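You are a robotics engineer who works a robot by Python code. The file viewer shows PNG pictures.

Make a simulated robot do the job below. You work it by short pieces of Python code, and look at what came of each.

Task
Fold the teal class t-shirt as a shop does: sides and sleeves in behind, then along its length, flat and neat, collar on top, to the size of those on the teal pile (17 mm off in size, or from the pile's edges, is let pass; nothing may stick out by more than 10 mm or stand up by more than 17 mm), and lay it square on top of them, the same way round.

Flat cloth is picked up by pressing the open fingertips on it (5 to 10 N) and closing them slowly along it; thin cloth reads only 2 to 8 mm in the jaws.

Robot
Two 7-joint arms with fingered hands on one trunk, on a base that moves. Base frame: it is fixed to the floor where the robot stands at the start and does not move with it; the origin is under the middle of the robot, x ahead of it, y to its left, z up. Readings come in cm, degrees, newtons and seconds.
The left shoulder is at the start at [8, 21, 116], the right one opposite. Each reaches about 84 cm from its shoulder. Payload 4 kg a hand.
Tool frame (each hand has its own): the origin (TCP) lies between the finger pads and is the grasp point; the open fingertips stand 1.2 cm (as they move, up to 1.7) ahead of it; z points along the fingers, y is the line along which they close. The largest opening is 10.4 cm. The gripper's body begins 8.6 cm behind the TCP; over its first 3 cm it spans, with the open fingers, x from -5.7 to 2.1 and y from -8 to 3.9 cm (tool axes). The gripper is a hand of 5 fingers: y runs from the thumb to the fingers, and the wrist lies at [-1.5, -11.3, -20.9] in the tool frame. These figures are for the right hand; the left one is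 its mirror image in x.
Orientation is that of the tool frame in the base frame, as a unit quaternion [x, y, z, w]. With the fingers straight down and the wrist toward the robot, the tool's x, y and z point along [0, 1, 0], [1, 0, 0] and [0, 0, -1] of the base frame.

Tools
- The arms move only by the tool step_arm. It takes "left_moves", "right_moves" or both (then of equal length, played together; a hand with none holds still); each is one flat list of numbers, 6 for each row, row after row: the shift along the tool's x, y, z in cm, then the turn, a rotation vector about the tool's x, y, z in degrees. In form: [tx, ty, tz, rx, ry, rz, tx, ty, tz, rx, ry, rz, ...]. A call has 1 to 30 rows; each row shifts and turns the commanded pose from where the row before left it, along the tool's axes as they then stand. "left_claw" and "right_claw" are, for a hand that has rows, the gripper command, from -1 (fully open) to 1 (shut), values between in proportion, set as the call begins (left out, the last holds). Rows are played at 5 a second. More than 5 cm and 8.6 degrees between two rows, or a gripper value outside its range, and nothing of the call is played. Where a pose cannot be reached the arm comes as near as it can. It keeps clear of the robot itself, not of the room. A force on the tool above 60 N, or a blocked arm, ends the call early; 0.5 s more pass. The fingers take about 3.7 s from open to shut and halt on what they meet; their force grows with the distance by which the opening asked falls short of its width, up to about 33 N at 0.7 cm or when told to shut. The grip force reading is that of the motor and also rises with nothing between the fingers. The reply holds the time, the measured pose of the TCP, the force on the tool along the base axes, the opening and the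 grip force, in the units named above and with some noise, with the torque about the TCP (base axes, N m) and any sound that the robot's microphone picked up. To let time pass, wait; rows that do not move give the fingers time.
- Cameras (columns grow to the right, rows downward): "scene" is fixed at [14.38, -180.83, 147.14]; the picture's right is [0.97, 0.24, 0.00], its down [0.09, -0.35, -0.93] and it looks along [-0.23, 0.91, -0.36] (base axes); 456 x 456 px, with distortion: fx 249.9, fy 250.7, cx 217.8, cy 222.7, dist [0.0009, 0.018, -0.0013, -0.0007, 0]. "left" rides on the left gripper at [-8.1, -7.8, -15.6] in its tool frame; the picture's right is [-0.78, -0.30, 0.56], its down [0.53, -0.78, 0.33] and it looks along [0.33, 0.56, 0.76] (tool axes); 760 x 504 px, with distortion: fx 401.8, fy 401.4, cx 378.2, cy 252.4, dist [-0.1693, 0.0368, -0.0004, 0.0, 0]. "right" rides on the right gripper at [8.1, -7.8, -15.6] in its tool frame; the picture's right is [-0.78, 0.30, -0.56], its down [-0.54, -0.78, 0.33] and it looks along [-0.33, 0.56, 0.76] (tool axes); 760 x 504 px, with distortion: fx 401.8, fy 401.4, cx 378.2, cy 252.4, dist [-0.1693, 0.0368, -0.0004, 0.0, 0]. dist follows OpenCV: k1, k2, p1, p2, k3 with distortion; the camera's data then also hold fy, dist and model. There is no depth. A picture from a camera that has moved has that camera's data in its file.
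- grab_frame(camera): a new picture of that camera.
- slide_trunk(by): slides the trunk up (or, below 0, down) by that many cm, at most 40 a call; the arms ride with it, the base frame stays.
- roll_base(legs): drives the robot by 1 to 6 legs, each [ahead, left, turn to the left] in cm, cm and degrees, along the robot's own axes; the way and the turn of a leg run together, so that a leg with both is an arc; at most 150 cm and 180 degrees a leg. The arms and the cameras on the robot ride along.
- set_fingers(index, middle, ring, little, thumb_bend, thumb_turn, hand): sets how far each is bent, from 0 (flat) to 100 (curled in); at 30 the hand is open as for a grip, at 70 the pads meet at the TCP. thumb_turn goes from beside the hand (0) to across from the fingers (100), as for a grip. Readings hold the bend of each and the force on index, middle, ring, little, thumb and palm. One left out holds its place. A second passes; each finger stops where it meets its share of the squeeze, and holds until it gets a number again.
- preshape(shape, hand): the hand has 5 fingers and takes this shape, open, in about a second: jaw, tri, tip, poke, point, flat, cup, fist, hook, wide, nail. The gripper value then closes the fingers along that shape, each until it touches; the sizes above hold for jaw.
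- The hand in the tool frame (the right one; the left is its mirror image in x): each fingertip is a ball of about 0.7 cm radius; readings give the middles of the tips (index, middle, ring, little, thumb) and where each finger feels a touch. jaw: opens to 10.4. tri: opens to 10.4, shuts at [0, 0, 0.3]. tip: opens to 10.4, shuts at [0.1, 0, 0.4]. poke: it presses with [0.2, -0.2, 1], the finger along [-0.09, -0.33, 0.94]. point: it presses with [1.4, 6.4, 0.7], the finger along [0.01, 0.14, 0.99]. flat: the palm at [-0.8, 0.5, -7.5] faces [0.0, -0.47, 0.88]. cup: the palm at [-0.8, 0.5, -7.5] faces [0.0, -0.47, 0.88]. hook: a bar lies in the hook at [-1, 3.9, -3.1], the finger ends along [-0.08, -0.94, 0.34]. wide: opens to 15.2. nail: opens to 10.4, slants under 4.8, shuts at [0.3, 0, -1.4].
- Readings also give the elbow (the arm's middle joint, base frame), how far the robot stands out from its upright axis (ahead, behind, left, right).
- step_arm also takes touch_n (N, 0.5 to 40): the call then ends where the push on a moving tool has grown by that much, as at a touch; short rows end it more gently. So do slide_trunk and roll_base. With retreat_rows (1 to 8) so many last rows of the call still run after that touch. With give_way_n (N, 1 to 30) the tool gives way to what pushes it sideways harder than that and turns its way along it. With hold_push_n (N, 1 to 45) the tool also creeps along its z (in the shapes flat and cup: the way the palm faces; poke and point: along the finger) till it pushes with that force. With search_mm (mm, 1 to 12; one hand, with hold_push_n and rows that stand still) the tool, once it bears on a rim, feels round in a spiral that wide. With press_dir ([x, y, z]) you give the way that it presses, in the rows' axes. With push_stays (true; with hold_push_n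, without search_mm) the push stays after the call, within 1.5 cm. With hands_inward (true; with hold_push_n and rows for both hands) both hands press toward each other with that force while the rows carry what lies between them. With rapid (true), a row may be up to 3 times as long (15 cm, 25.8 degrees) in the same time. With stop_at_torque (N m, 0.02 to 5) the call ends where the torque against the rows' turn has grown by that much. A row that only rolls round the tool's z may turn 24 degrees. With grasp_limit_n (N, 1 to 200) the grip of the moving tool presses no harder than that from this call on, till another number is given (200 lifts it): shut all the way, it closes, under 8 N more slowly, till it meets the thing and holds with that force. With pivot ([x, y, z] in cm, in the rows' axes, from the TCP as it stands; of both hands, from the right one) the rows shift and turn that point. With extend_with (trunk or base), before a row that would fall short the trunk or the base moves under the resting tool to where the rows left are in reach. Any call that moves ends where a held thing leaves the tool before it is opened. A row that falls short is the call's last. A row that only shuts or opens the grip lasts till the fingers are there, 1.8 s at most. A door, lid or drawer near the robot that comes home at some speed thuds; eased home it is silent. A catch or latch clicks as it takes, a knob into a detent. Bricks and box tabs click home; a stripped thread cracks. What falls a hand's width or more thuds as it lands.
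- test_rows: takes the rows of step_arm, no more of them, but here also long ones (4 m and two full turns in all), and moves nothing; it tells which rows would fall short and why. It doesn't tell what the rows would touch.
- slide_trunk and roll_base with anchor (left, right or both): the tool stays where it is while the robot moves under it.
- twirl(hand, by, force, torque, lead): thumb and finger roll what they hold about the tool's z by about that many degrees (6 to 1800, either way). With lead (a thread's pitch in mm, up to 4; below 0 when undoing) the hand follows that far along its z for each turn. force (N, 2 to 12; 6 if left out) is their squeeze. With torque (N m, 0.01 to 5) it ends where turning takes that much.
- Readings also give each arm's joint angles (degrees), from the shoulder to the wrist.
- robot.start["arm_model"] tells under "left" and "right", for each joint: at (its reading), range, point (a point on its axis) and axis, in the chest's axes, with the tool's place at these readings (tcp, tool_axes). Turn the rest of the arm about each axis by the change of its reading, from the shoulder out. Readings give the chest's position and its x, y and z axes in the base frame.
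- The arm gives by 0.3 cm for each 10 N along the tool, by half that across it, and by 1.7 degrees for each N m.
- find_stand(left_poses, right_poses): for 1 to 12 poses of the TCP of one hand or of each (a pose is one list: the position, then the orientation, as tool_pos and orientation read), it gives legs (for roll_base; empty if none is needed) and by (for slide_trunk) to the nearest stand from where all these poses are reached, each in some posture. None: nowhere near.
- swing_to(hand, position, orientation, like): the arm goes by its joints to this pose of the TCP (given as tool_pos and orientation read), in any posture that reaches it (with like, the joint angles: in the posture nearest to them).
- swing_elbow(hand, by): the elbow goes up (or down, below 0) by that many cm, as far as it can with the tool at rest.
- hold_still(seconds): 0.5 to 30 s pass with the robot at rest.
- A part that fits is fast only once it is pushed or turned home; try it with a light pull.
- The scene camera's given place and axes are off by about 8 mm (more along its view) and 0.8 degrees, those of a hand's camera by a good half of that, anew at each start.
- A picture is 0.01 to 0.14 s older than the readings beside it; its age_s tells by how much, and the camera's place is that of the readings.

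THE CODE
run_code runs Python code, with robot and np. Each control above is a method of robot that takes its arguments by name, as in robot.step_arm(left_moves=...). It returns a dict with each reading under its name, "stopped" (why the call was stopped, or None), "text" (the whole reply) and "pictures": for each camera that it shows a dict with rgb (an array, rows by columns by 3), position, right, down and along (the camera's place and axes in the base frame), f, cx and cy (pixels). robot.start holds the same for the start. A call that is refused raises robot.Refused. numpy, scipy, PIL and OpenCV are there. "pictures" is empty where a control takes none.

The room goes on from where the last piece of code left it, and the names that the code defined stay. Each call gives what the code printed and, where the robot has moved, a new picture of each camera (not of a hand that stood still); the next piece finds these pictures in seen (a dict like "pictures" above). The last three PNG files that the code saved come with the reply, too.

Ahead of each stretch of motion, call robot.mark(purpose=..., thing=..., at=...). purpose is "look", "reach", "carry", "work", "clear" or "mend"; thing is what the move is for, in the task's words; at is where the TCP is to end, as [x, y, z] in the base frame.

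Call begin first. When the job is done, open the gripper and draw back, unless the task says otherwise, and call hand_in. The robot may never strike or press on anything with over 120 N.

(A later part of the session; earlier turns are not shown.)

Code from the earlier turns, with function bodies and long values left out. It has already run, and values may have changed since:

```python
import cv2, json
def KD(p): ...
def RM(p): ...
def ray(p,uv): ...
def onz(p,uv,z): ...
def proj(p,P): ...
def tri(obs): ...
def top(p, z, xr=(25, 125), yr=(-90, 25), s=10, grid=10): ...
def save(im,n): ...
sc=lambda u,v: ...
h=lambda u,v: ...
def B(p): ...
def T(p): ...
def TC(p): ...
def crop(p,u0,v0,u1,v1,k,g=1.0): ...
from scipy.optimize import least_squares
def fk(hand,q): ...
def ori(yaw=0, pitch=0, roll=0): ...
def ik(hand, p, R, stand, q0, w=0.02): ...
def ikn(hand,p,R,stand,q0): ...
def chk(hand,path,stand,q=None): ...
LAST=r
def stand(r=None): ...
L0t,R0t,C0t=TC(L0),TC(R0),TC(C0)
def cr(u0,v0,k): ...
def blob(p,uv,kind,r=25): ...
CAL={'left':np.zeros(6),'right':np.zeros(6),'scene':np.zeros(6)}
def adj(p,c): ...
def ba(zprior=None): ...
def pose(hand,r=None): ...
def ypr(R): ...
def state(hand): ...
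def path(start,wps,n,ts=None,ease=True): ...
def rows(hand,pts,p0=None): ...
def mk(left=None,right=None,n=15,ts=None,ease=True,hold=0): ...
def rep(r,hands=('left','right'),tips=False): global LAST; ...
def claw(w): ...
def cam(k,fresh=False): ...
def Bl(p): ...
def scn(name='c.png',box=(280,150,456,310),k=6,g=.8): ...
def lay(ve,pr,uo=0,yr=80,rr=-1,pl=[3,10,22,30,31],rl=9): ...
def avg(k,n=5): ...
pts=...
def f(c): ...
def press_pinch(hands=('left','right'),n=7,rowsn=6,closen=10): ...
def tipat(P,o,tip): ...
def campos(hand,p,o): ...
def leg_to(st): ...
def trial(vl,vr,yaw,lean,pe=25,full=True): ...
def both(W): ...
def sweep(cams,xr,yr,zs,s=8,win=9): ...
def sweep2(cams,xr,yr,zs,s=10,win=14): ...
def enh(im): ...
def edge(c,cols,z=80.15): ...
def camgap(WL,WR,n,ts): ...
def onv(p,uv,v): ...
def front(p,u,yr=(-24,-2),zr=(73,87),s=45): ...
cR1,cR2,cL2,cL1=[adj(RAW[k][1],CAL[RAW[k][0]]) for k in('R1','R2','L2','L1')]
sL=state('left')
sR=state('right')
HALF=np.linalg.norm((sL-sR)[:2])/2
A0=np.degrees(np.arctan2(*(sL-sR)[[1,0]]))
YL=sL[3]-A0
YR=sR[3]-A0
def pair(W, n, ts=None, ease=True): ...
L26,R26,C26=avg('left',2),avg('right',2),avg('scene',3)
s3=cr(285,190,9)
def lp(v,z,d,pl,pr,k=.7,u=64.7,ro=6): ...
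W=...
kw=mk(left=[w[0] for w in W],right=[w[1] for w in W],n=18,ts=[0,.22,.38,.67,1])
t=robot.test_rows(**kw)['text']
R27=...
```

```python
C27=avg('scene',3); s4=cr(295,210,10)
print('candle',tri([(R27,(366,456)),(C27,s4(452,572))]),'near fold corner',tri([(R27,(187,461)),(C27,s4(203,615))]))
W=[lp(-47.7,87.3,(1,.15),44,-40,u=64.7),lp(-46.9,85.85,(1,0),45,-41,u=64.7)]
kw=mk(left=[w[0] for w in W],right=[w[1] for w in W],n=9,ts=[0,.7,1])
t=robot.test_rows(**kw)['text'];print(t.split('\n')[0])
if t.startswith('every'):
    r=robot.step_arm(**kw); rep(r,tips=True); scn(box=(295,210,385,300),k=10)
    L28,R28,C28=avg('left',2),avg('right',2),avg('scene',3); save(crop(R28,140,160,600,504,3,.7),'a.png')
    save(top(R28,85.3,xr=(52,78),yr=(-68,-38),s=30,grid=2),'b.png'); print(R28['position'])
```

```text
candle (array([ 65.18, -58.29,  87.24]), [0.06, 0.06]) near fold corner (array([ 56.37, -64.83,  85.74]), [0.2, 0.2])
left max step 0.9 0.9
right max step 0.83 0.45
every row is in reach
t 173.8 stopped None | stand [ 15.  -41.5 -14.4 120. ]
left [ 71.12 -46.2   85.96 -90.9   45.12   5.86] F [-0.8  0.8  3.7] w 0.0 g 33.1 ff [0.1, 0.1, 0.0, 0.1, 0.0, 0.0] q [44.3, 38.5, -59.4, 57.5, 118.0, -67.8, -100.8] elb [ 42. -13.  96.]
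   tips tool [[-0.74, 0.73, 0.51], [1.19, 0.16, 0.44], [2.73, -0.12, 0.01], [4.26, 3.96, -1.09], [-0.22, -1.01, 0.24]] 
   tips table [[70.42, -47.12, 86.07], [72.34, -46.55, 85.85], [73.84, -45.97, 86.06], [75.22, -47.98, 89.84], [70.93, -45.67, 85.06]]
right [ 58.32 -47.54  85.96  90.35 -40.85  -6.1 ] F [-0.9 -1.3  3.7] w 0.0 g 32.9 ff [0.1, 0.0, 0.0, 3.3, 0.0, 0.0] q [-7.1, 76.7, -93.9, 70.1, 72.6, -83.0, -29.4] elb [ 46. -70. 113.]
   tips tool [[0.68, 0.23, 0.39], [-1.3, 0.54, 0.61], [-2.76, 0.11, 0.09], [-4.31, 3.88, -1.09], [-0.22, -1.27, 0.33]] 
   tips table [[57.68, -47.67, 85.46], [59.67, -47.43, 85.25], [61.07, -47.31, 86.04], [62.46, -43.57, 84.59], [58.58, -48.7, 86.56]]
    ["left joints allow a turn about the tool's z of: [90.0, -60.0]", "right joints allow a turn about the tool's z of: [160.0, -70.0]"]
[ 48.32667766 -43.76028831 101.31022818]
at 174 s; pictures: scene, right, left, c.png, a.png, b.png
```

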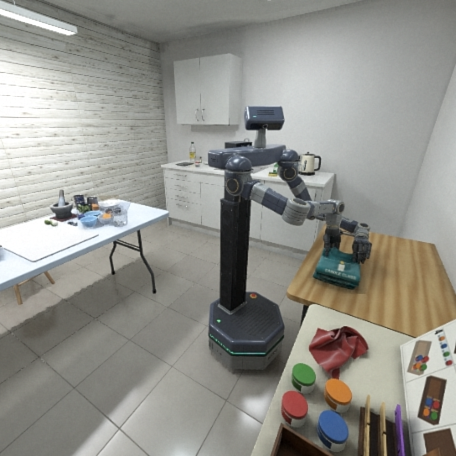

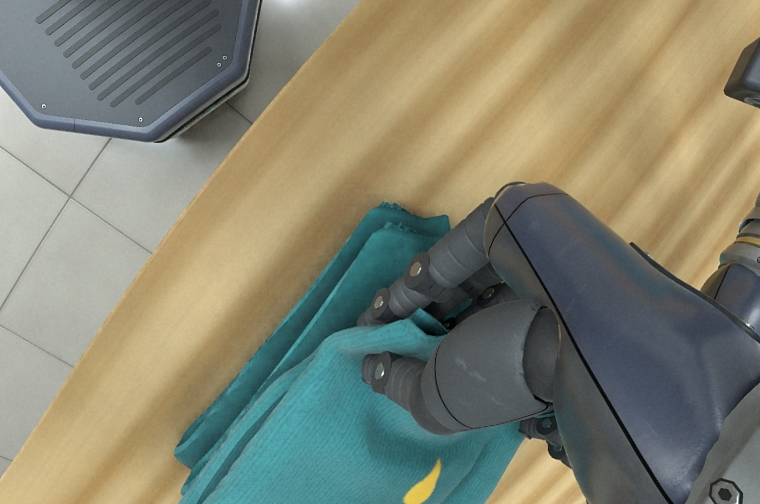

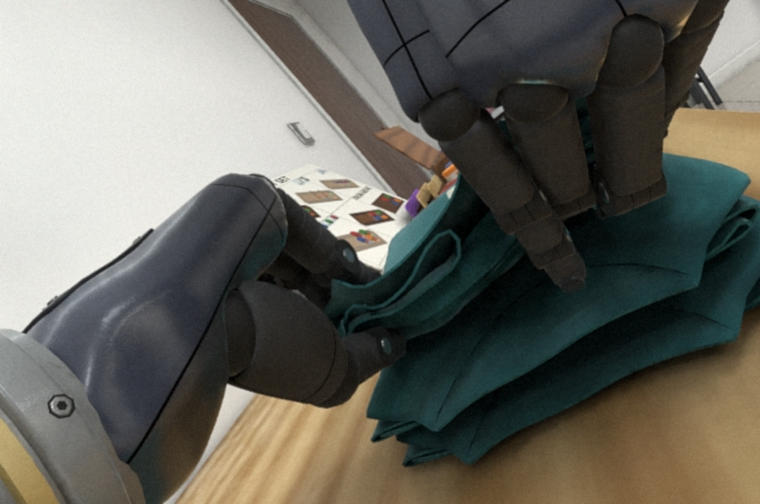

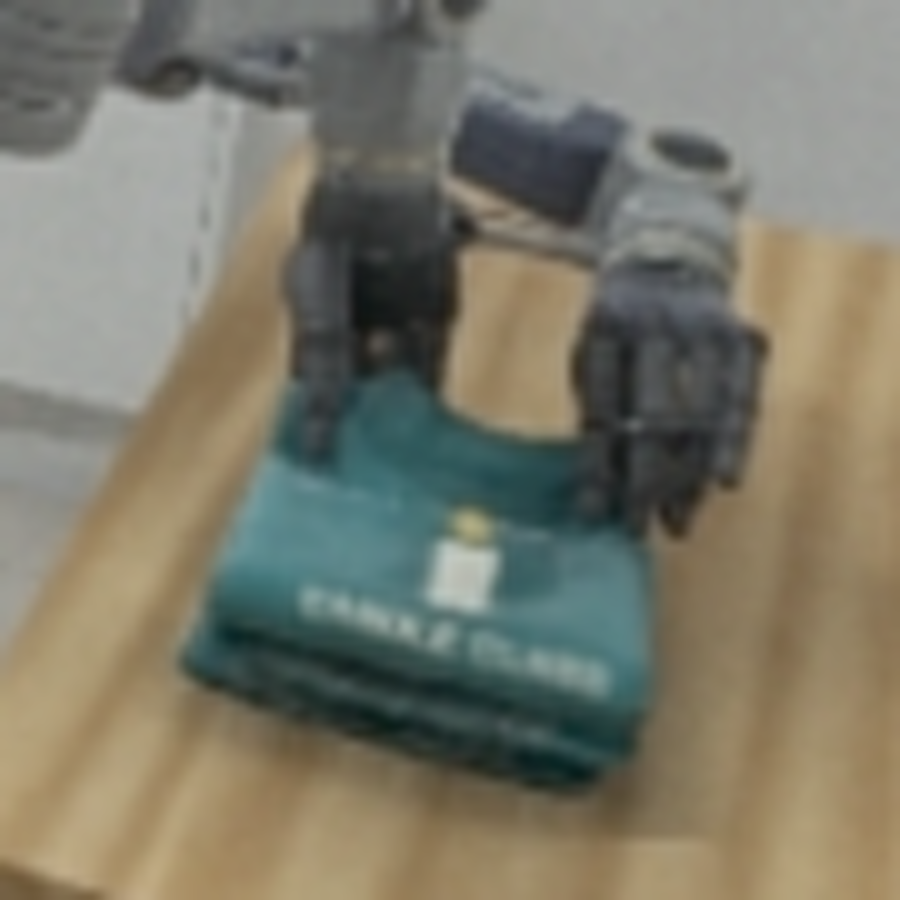

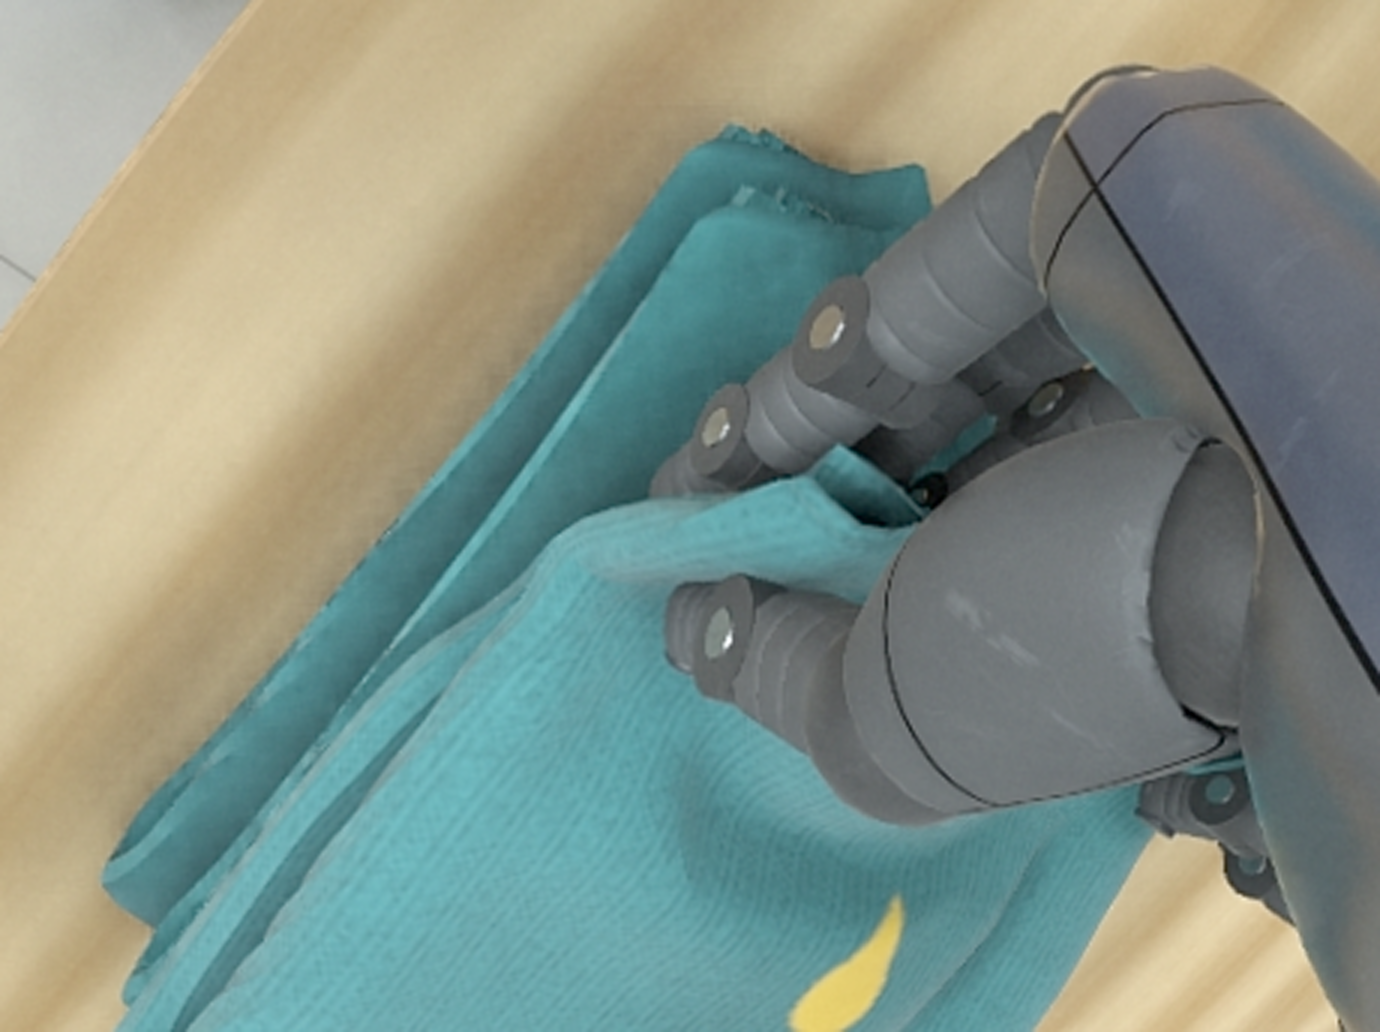

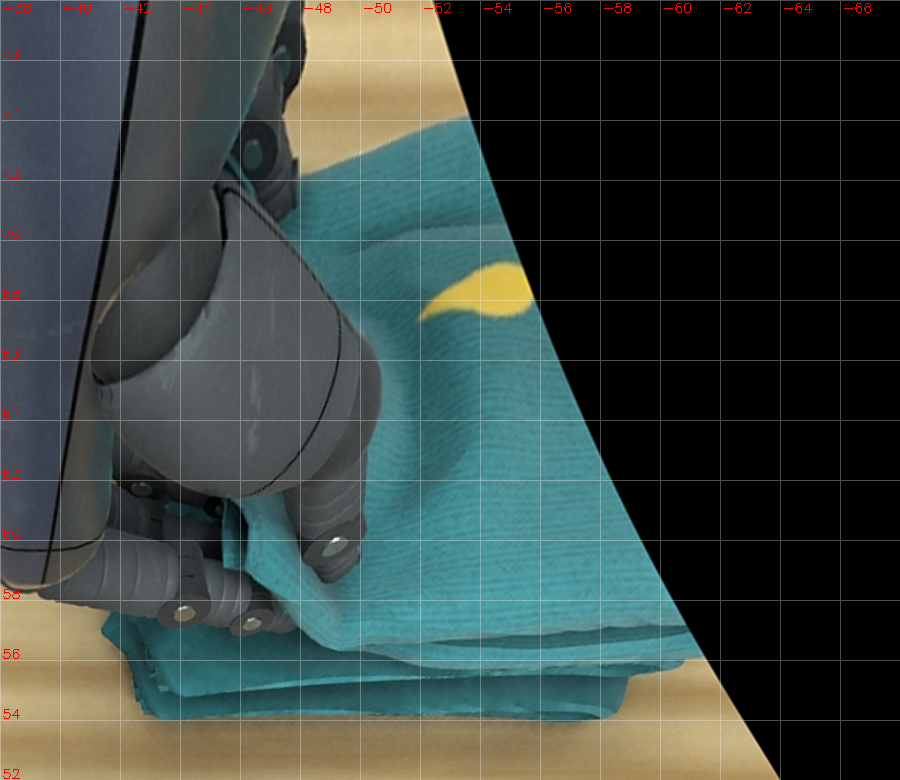

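```python
Ca=C28
print('flame',tri([(R28,blob(R28,(420,488),'y',30)),(Ca,s4(470,525))]))
def show(c,pts,box=(295,210,385,300),k=10):
    im=crop(c,*box,k,.8).copy()
    for P,col in pts:
        uv=proj(c,P); q=((uv-[box[0],box[1]]+.5)*k-.5).astype(np.int32); cv2.polylines(im,[q],True,col,1)
    return im
PO=lambda z:[(55.9,-43.8,z),(59.5,-41.7,z),(69.5,-41.5,z),(73.5,-43.9,z),(73.9,-62.9,z),(65,-63.9,z),(56.5,-63,z)]
save(np.hstack([show(adj(C0t,CAL['scene']),[(PO(83.2),(255,0,0))],(305,245,375,300),9),show(Ca,[(PO(83.2),(255,0,0)),(PO(85.5),(255,255,0))],(305,245,375,300),9)]),'a.png')
save(show(R28,[(PO(84.5),(255,255,0))],(140,160,600,504),3),'b.png')
```

```text
flame (array([ 65.56, -52.98,  87.19]), [0.22, 0.22])
at 174 s; pictures: a.png, b.png
```

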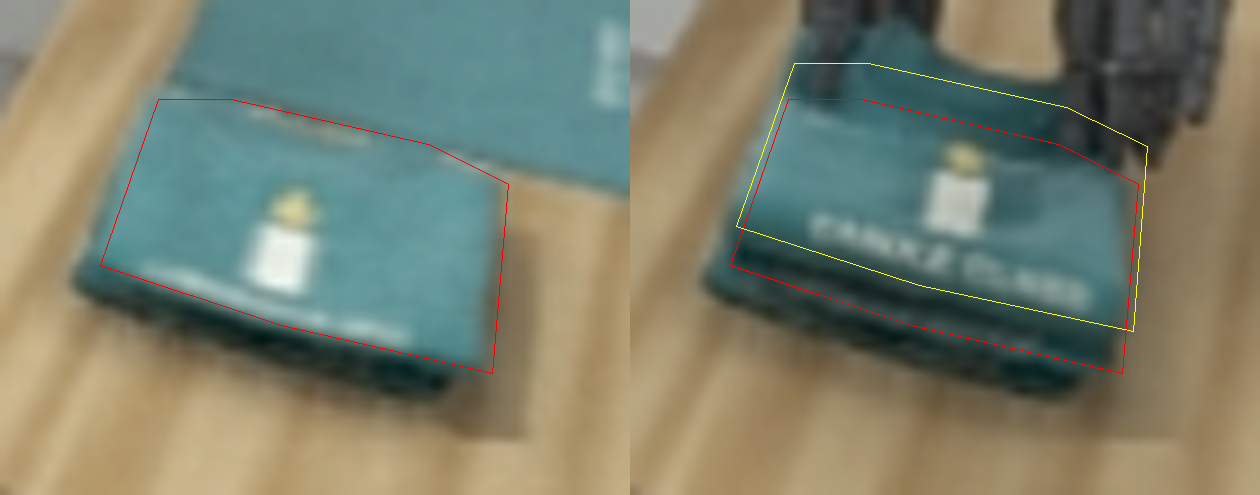

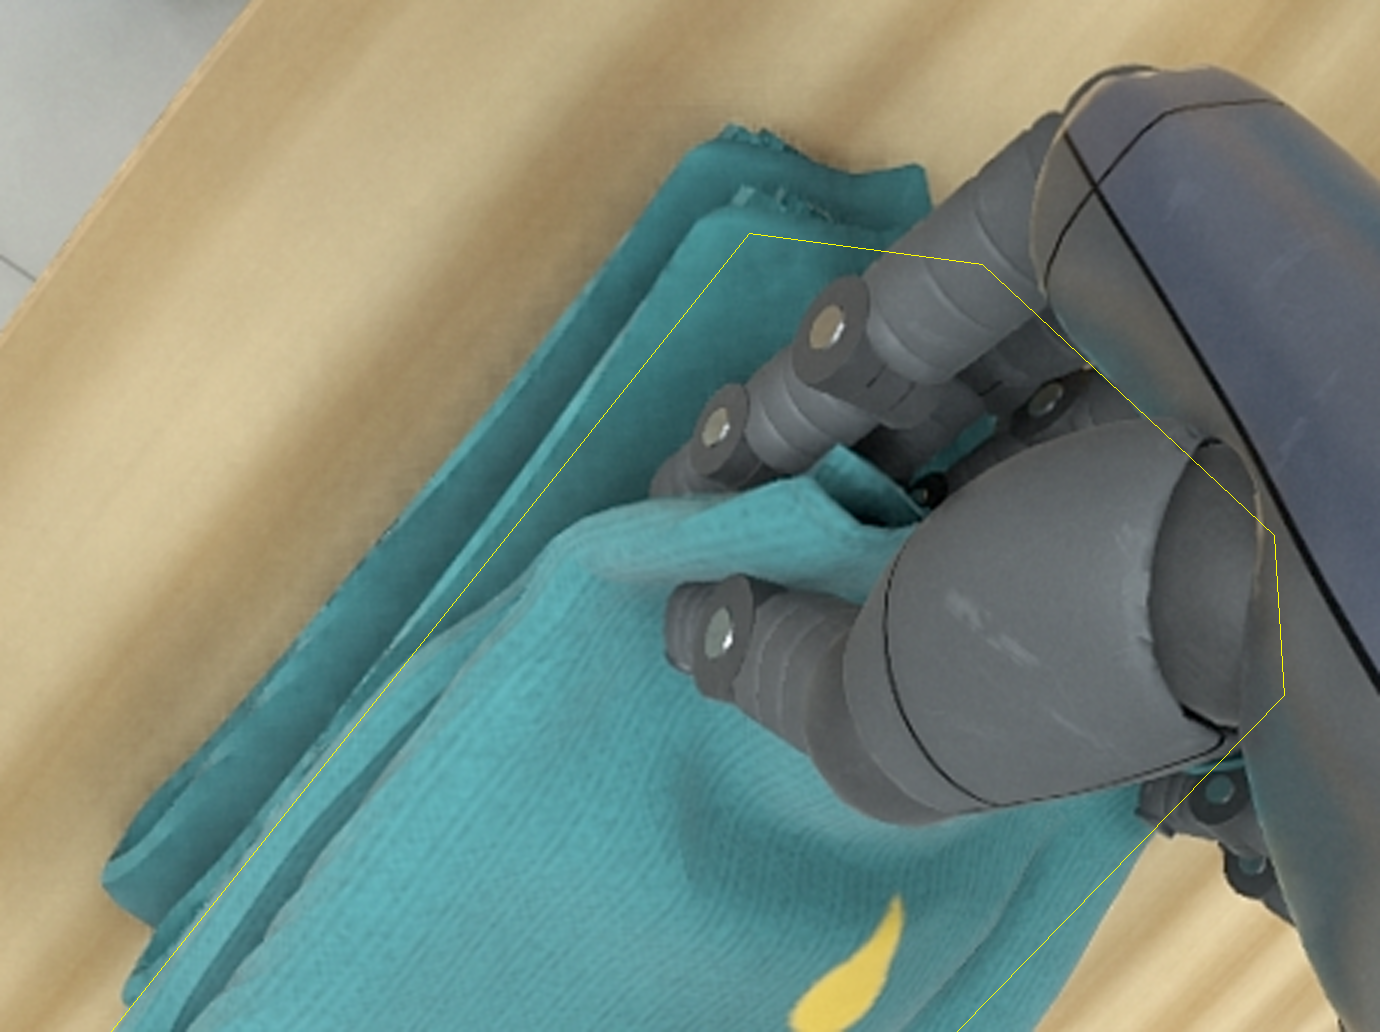

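```python
robot.mark(purpose="clear",thing="folded teal class t-shirt",at=Bl((70,-35,95)))
sL=state('left');sR=state('right')
WL=[sL+[0,.5,1.6,0,-2,0],sL+[0,5.5,3.4,0,-6,0],(70,-36,95,-88,12,2)]
WR=[sR+[0,.5,1.6,0,3,0],sR+[0,6.5,3.6,0,6,0],(55,-36.5,94,80,-22,-3)]
kw=mk(left=WL,right=WR,n=18,ts=[0,.4,.68,1],ease=False)
print(camgap(WL,WR,18,[0,.4,.68,1]))
t=robot.test_rows(**kw)['text'];print(t.split('\n')[0])
if t.startswith('every'):
    r=robot.step_arm(**kw,left_claw=claw(4),right_claw=claw(4)); rep(r); scn(box=(295,225,385,300),k=11)
    L29,R29,C29=avg('left',3),avg('right',2),avg('scene',3); save(crop(L29,340,0,760,420,3,.7),'a.png')
    save(top(L29,85.5,xr=(52,78),yr=(-68,-38),s=30,grid=2),'b.png'); print(L29['position'])
```

```text
left max step 1.5 6.71
right max step 1.59 4.34
[22.2 22.2 22.2 22.3 22.3 22.4 22.4 22.4 22.2 22.  21.8 21.6 21.1 20.3 19.5 19.1 18.9 18.8]
every row is in reach
t 178.2 stopped None | stand [ 15.  -41.5 -14.4 119.9]
left [ 70.03 -36.03  94.89 -88.09  11.8    1.86] F [-0.   0.1  0.1] w 3.96 g 0.1 ff [0.0, 0.0, 0.0, 0.0, 0.1, 0.0] q [56.9, 62.5, -70.1, 81.4, 99.0, -74.8, -59.1] elb [ 46.  -5. 105.]
right [ 54.99 -36.57  93.85  80.17 -22.12  -2.82] F [-0.2 -0.7 -1.3] w 4.14 g 0.1 ff [0.0, 0.0, 0.1, 0.0, 0.1, 0.1] q [-11.1, 80.6, -82.3, 75.2, 79.0, -79.8, -10.9] elb [ 47. -68. 115.]
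    ["left joints allow a turn about the tool's z of: [120.0, -90.0]", "right joints allow a turn about the tool's z of: [150.0, -70.0]"]
[ 60.87190244 -25.78135087 108.56402339]
at 178 s; pictures: scene, right, left, c.png, a.png, b.png
```

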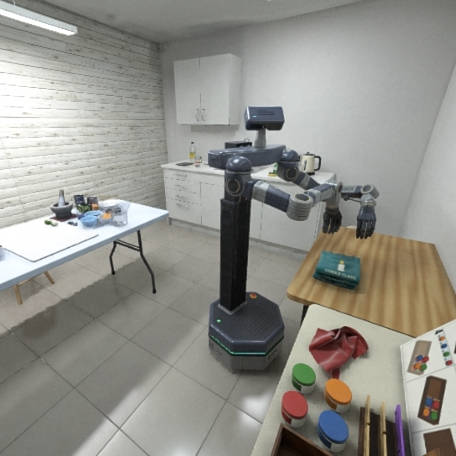

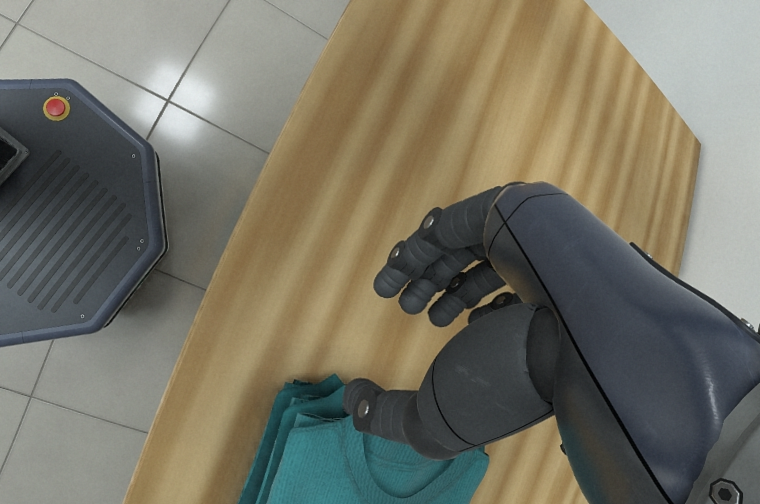

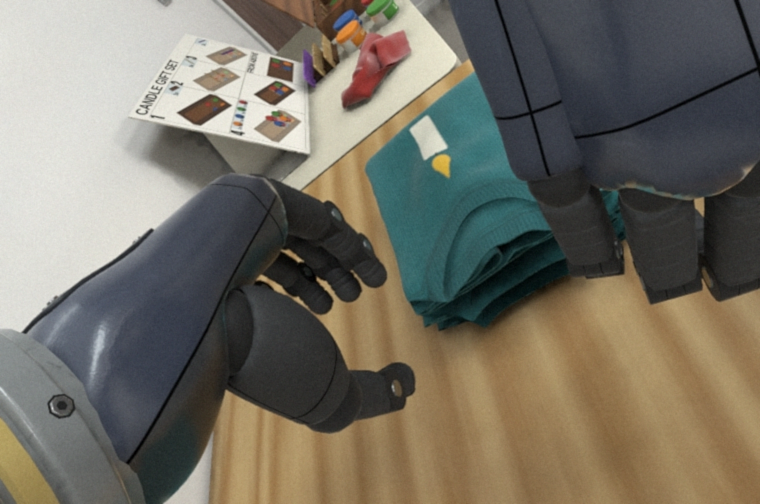

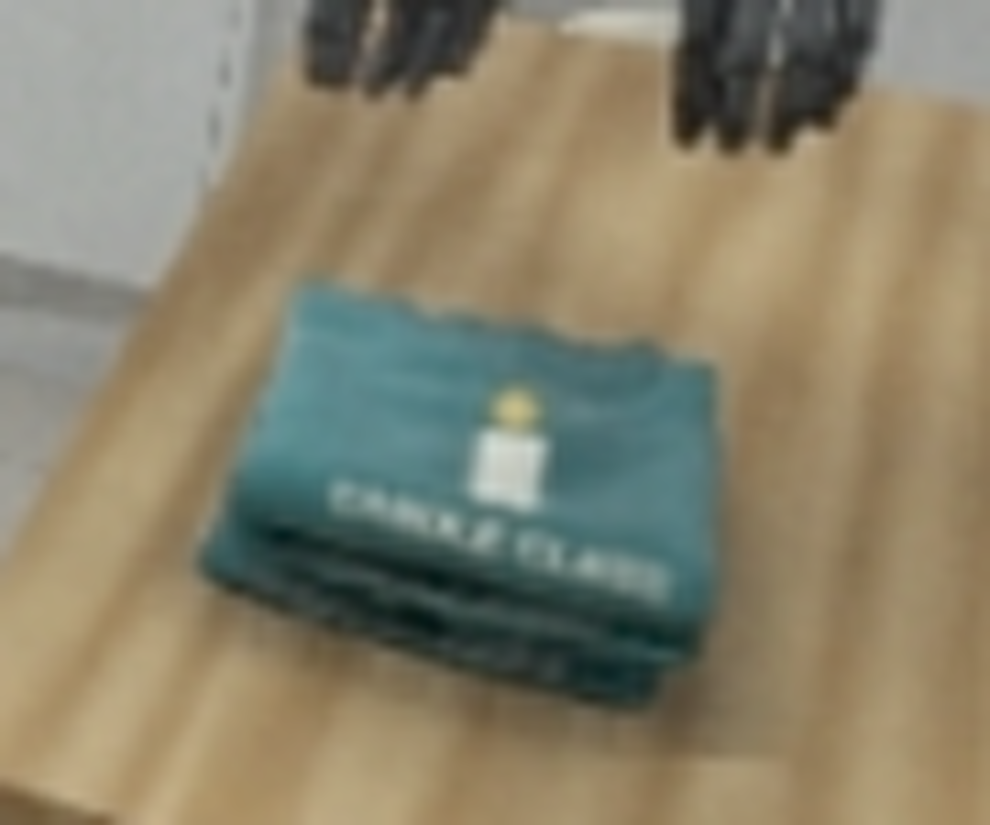

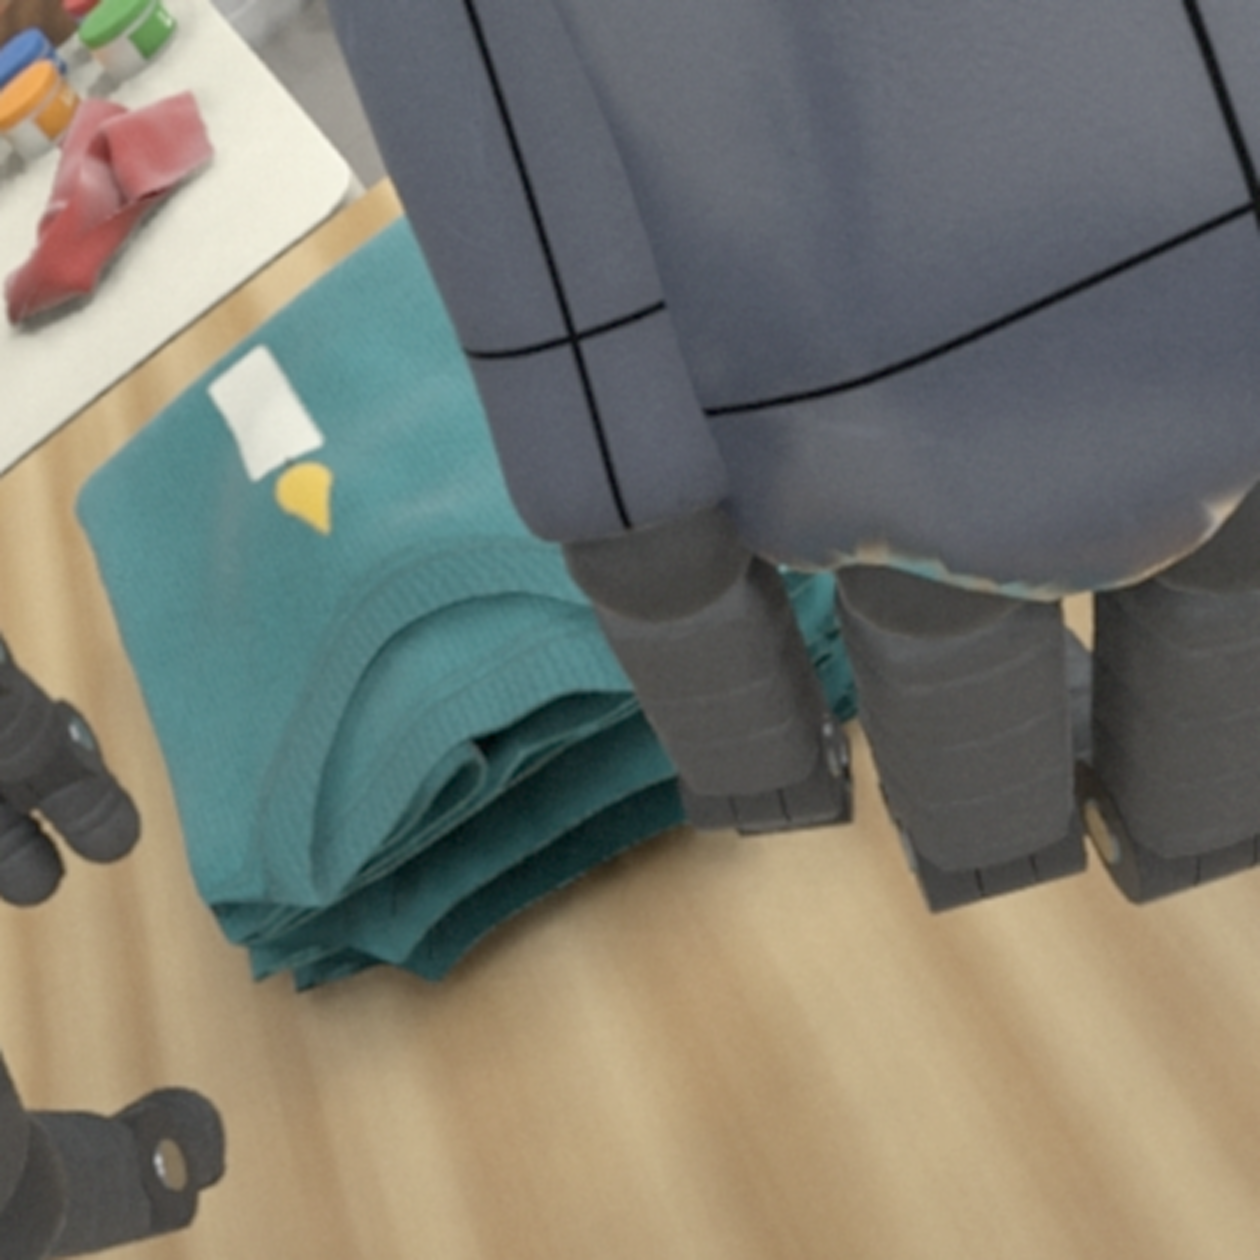

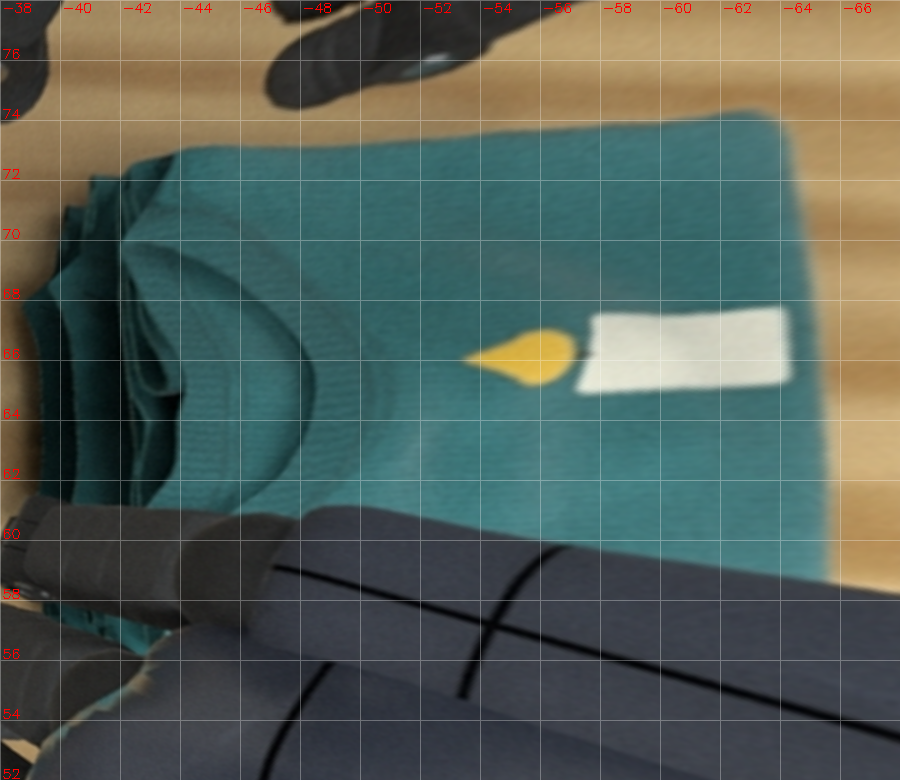

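```python
def wblob(p,uv,r,kind):
    im=p['rgb'].astype(float); u,v=int(round(uv[0])),int(round(uv[1])); w=im[v-r[1]:v+r[1]+1,u-r[0]:u+r[0]+1]
    m=np.clip(w[...,0]-w[...,2]+15,0,None) if kind=='y' else np.clip(w[...,0]-110,0,None)*(w[...,2]>w[...,0]-12)
    Y,X=np.mgrid[v-r[1]:v+r[1]+1,u-r[0]:u+r[0]+1]; return (float((m*X).sum()/m.sum()),float((m*Y).sum()/m.sum()))
pts2=pts[:5]+[((64.6,-58.15,83.75),wblob(C0t,sc(399,441),(6,4),'w'))]*2+[((64.55,-53.15,83.75),wblob(C0t,sc(404,408),(4,3),'y'))]*2
def f(c): return np.r_[np.concatenate([(proj(adj(C0t,c),P)[0]-uv)/.5 for P,uv in pts2]),c[:3]/1,c[3:]/.8]
s=least_squares(f,np.zeros(6),loss='soft_l1');CAL['scene']=s.x;print(s.x.round(2),(s.fun[:18]*.5).round(1))
C29=avg('scene',4); s5=cr(295,225,11); l5=cr(340,0,3)
print('flame',tri([(L29,blob(L29,l5(305,492),'y',16)),(C29,wblob(C29,s5(516,410),(4,2),'y'))]))
print('candle',tri([(L29,blob(L29,l5(265,412),'w',25)),(C29,wblob(C29,s5(508,468),(5,4),'w'))]))
print('candle bottom',tri([(L29,l5(236,365)),(C29,s5(505,508))]),'top',tri([(L29,l5(290,460)),(C29,s5(513,433))]))
print('far shoulder',tri([(L29,l5(208,903)),(R29,(489,458))]),tri([(L29,l5(208,903)),(C29,s5(716,368))]))
print('near shoulder',tri([(R29,(291,430)),(C29,s5(305,290))]))
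save(crop(R29,230,350,510,504,4,.7),'a.png')
save(np.hstack([show(adj(C0t,CAL['scene']),[(PO(83.2),(255,0,0))],(305,245,375,300),9),show(C29,[(PO(83.2),(255,0,0)),(PO(85.5),(255,255,0))],(305,245,375,300),9)]),'b.png')
```

```text
[ 1.29 -0.14 -0.1  -0.84  0.14  0.56] [-0.2  0.1  0.5  0.1 -0.3  0.3  0.1  0.2 -0.2 -0.2 -0.   0.  -0.   0.   0.2 -0.2  0.2 -0.2]
flame (array([ 65.72, -53.18,  87.41]), [0.03, 0.03])
candle (array([ 65.93, -57.83,  87.33]), [0.08, 0.08])
candle bottom (array([ 66.16, -61.11,  87.35]), [0.16, 0.16]) top (array([ 65.79, -54.93,  87.38]), [0.08, 0.08])
far shoulder (array([ 72.25, -42.9 ,  86.77]), [0.04, 0.04]) (array([ 72.51, -43.1 ,  86.49]), [0.13, 0.13])
near shoulder (array([ 55.81, -44.18,  86.23]), [0.23, 0.23])
at 178 s; pictures: a.png, b.png
```

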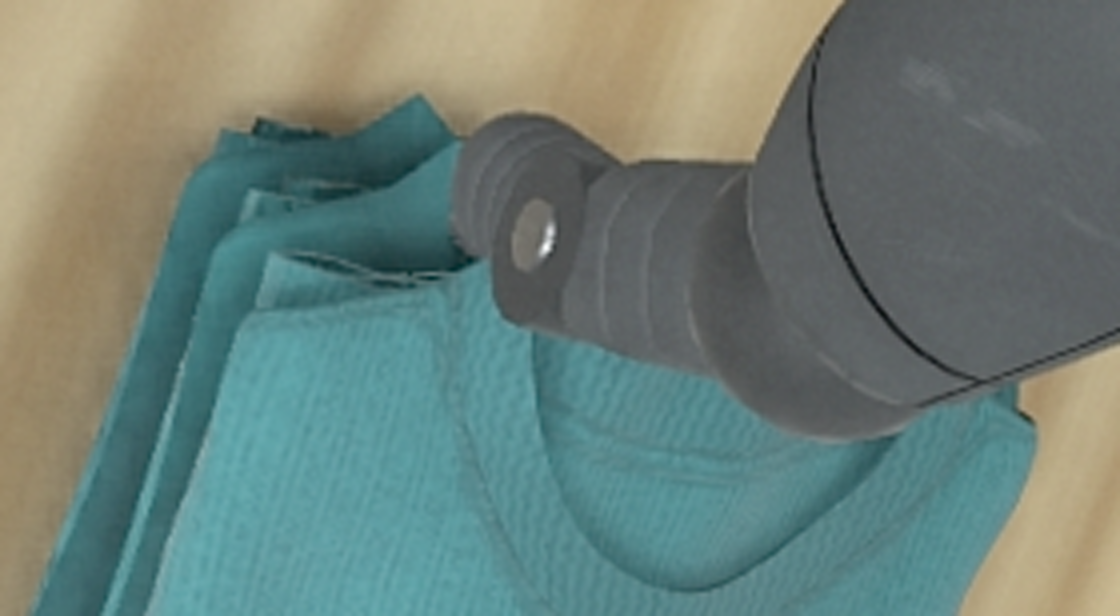

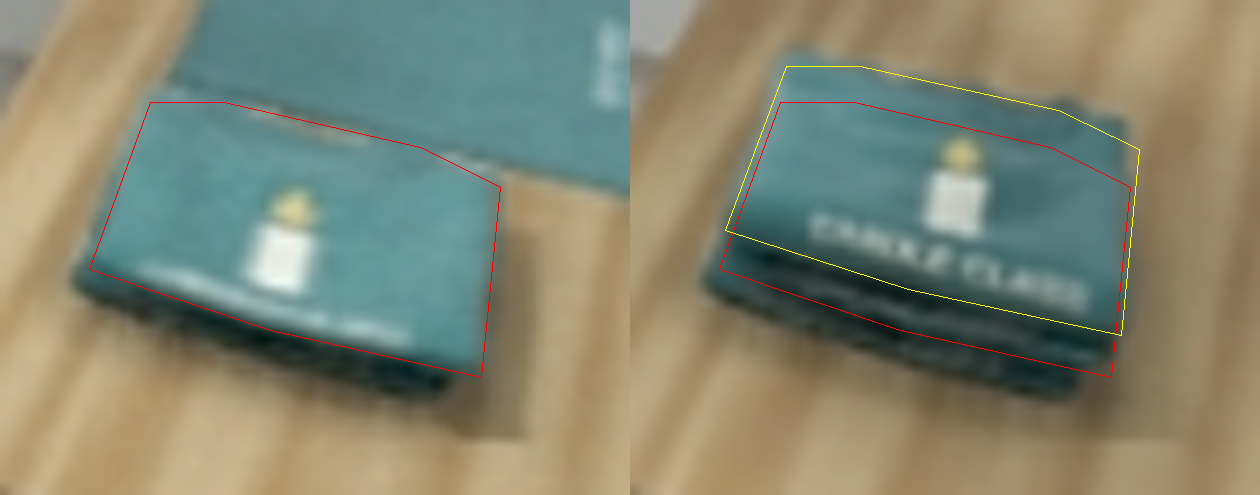

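```python
print(state('left'), state('right'), stand())
cl=avg('left',4); cs=avg('scene',6); crr=avg('right',4)
from PIL import Image
Image.fromarray(np.clip(cl['rgb'],0,255).astype(np.uint8)).save('a_left.png')
Image.fromarray(np.clip(crr['rgb'],0,255).astype(np.uint8)).save('a_right.png')
Image.fromarray(np.clip(cs['rgb'],0,255).astype(np.uint8)).resize((1140,1140),Image.LANCZOS).save('a_scene.png')
```

```text
[ 70.03280704 -36.03076378  94.89       -88.08670875  11.80307163   1.86425314] [ 54.99299169 -36.5737688   93.85        80.16592467 -22.12174475  -2.82151459] (np.float64(14.996087642961836), np.float64(-41.51911674644112), np.float64(-14.399999999999999), 119.86)
at 178 s; pictures: a_left.png, a_right.png, a_scene.png
```

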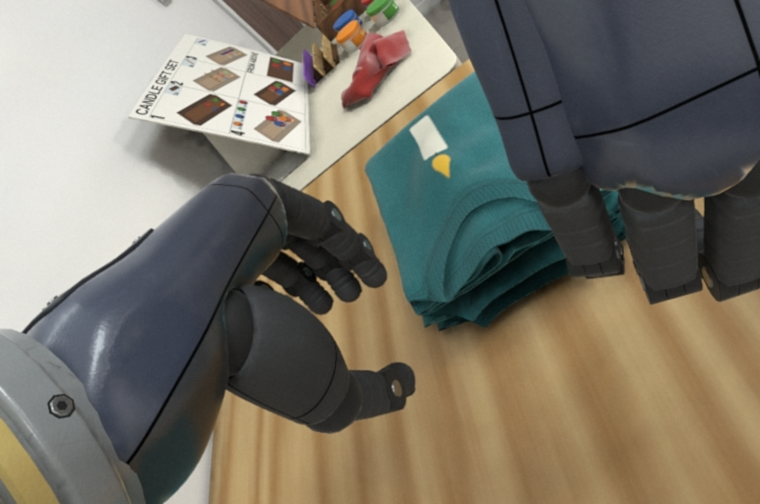

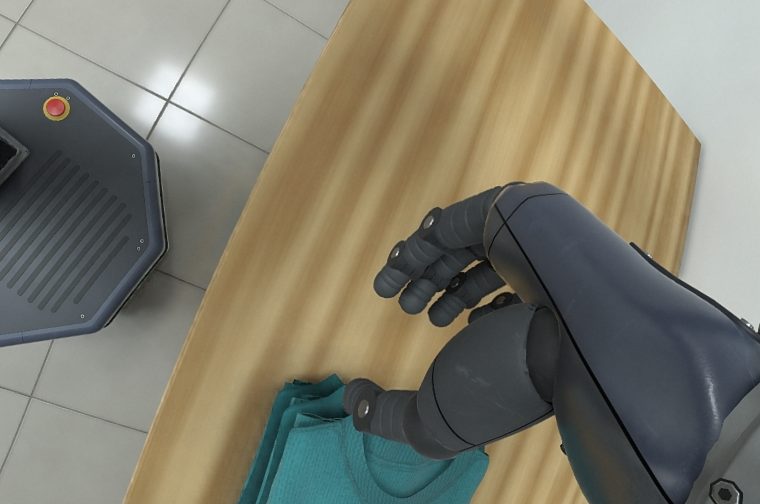

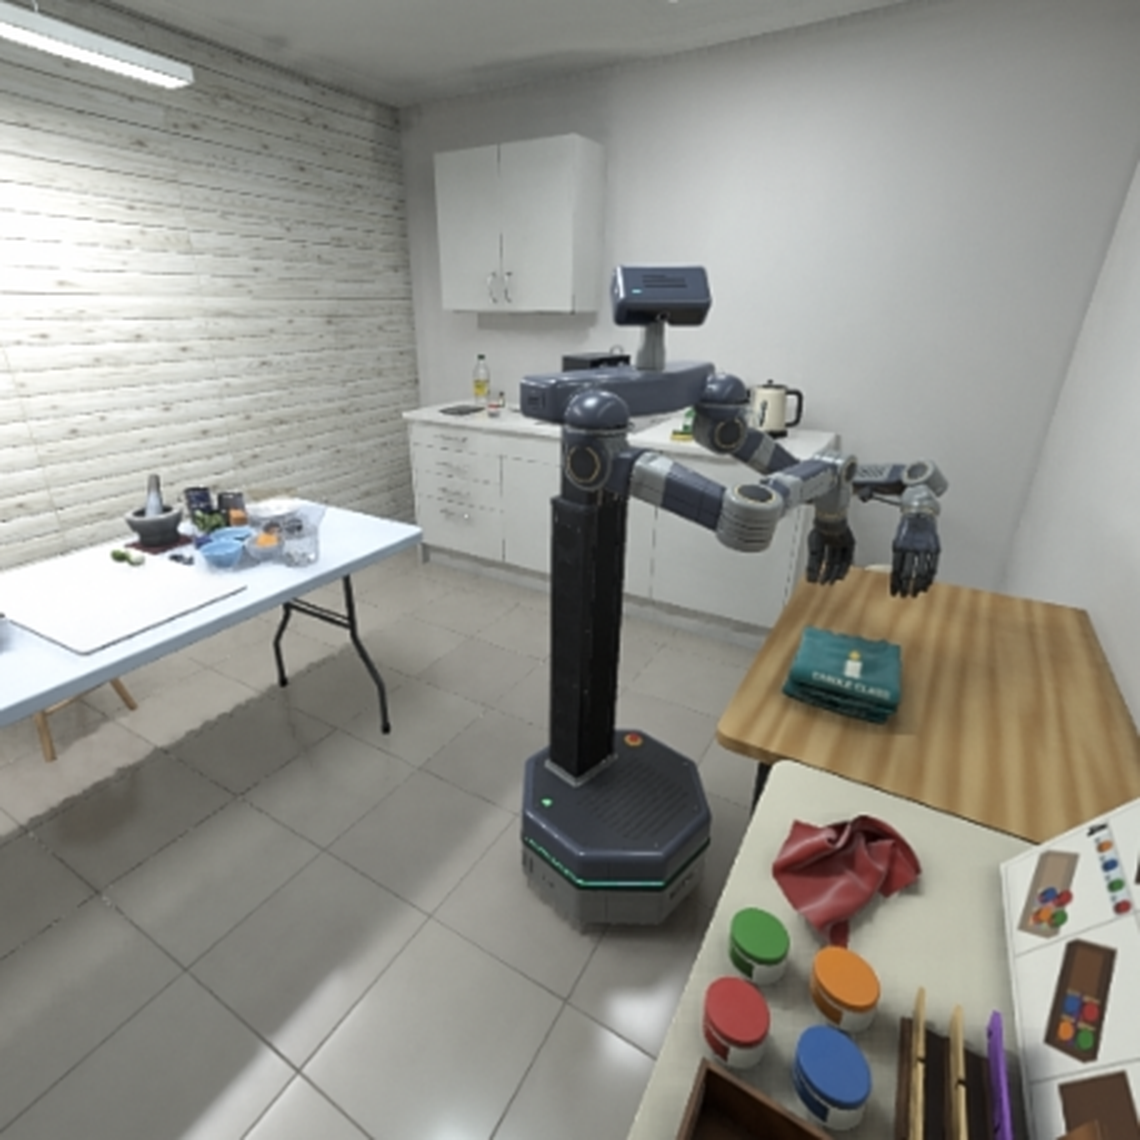

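```python
scn('c.png', box=(300,235,380,305), k=12)
im=crop(cl,350,60,640,345,4,0.7); save(im,'d.png')
im=crop(crr,220,350,510,504,4,0.7); save(im,'e.png')
print(ori(0,28,0))
for n in ['LAST']:
    print({k:(v.keys() if isinstance(v,dict) else v) for k,v in LAST.items()} if isinstance(LAST,dict) else LAST)
```

```text
[[ 0.          0.88294759  0.46947156]
 [ 1.          0.          0.        ]
 [ 0.          0.46947156 -0.88294759]]
{'stopped': None, 'text': "t: 178.2\nleft_tool_pos: [55.86, -55.52, 94.89]\nleft_orientation: [0.985, -0.134, 0.002, 0.104]\nleft_wrist_force: [0.0, 0.1, 0.1]\nleft_moment: [0.09, -0.12, -0.15]\nleft_gripper_width: 3.96\nleft_grip_force: 0.1\nleft_shape: jaw\nleft_bend: [55.0, 54.0, 54.0, 54.0, 56.0, 100.0]\nleft_finger forces: [0.0, 0.0, 0.0, 0.0, 0.1, 0.0]\nleft_fingertips: [[-0.57, 2.72, 0.44], [1.07, 2.78, 0.37], [2.75, 2.85, -0.01], [4.29, 3.0, -1.18], [0.01, -2.77, 0.24]]\nleft_joint angles: [56.9, 62.5, -70.1, 81.4, 99.0, -74.8, -59.1]\nleft_elbow: [42.3, -18.2, 105.4]\nright_tool_pos: [41.36, -51.49, 93.85]\nright_orientation: [0.228, 0.954, -0.192, -0.022]\nright_wrist_force: [-0.4, -0.6, -1.3]\nright_moment: [0.46, -0.41, -0.05]\nright_gripper_width: 4.14\nright_grip_force: 0.1\nright_shape: jaw\nright_bend: [55.0, 55.0, 54.0, 55.0, 54.0, 100.0]\nright_finger forces: [0.0, 0.0, 0.1, 0.0, 0.1, 0.1]\nright_fingertips: [[0.59, 2.59, 0.42], [-1.11, 2.7, 0.38], [-2.7, 2.79, -0.12], [-4.26, 2.97, -1.15], [-0.03, -2.81, 0.32]]\nright_joint angles: [-11.1, 80.6, -82.3, 75.2, 79.0, -79.8, -10.9]\nright_elbow: [23.9, -79.0, 114.7]\nleft joints allow a turn about the tool's z of: [120.0, -90.0]\nright joints allow a turn about the tool's z of: [150.0, -70.0]\ntrunk travel left (down, up): [-57.4, 26.6]\nrobot x, y, heading: [1.74, -44.11, -32.0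]\nstands out: [58.0, 27.0, 51.0, 28.0]\nchest position: [1.7, -44.63, 119.86]\nchest axes: [[0.8478, -0.5303, -0.0029], [0.5303, 0.8478, -0.001], [0.003, -0.0007, 1.0]]", 't': 178.2, 'left_tool_pos': [55.86, -55.52, 94.89], 'left_orientation': [0.985, -0.134, 0.002, 0.104], 'left_wrist_force': [0.0, 0.1, 0.1], 'left_moment': [0.09, -0.12, -0.15], 'left_gripper_width': 3.96, 'left_grip_force': 0.1, 'left_shape': 'jaw', 'left_bend': [55.0, 54.0, 54.0, 54.0, 56.0, 100.0], 'left_finger forces': [0.0, 0.0, 0.0, 0.0, 0.1, 0.0], 'left_fingertips': [[-0.57, 2.72, 0.44], [1.07, 2.78, 0.37], [2.75, 2.85, -0.01], [4.29, 3.0, -1.18], [0.01, -2.77, 0.24]], 'left_joint angles': [56.9, 62.5, -70.1, 81.4, 99.0, -74.8, -59.1], 'left_elbow': [42.3, -18.2, 105.4], 'right_tool_pos': [41.36, -51.49, 93.85], 'right_orientation': [0.228, 0.954, -0.192, -0.022], 'right_wrist_force': [-0.4, -0.6, -1.3], 'right_moment': [0.46, -0.41, -0.05], 'right_gripper_width': 4.14, 'right_grip_force': 0.1, 'right_shape': 'jaw', 'right_bend': [55.0, 55.0, 54.0, 55.0, 54.0, 100.0], 'right_finger forces': [0.0, 0.0, 0.1, 0.0, 0.1, 0.1], 'right_fingertips': [[0.59, 2.59, 0.42], [-1.11, 2.7, 0.38], [-2.7, 2.79, -0.12], [-4.26, 2.97, -1.15], [-0.03, -2.81, 0.32]], 'right_joint angles': [-11.1, 80.6, -82.3, 75.2, 79.0, -79.8, -10.9], 'right_elbow': [23.9, -79.0, 114.7], "left joints allow a turn about the tool's z of": [120.0, -90.0], "right joints allow a turn about the tool's z of": [150.0, -70.0], 'trunk travel left (down, up)': [-57.4, 26.6], 'robot x, y, heading': [1.74, -44.11, -32.0], 'stands out': [58.0, 27.0, 51.0, 28.0], 'chest position': [1.7, -44.63, 119.86], 'chest axes': [[0.8478, -0.5303, -0.0029], [0.5303, 0.8478, -0.001], [0.003, -0.0007, 1.0]], 'pictures': dict_keys([])}
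at 178 s; pictures: c.png, d.png, e.png
```

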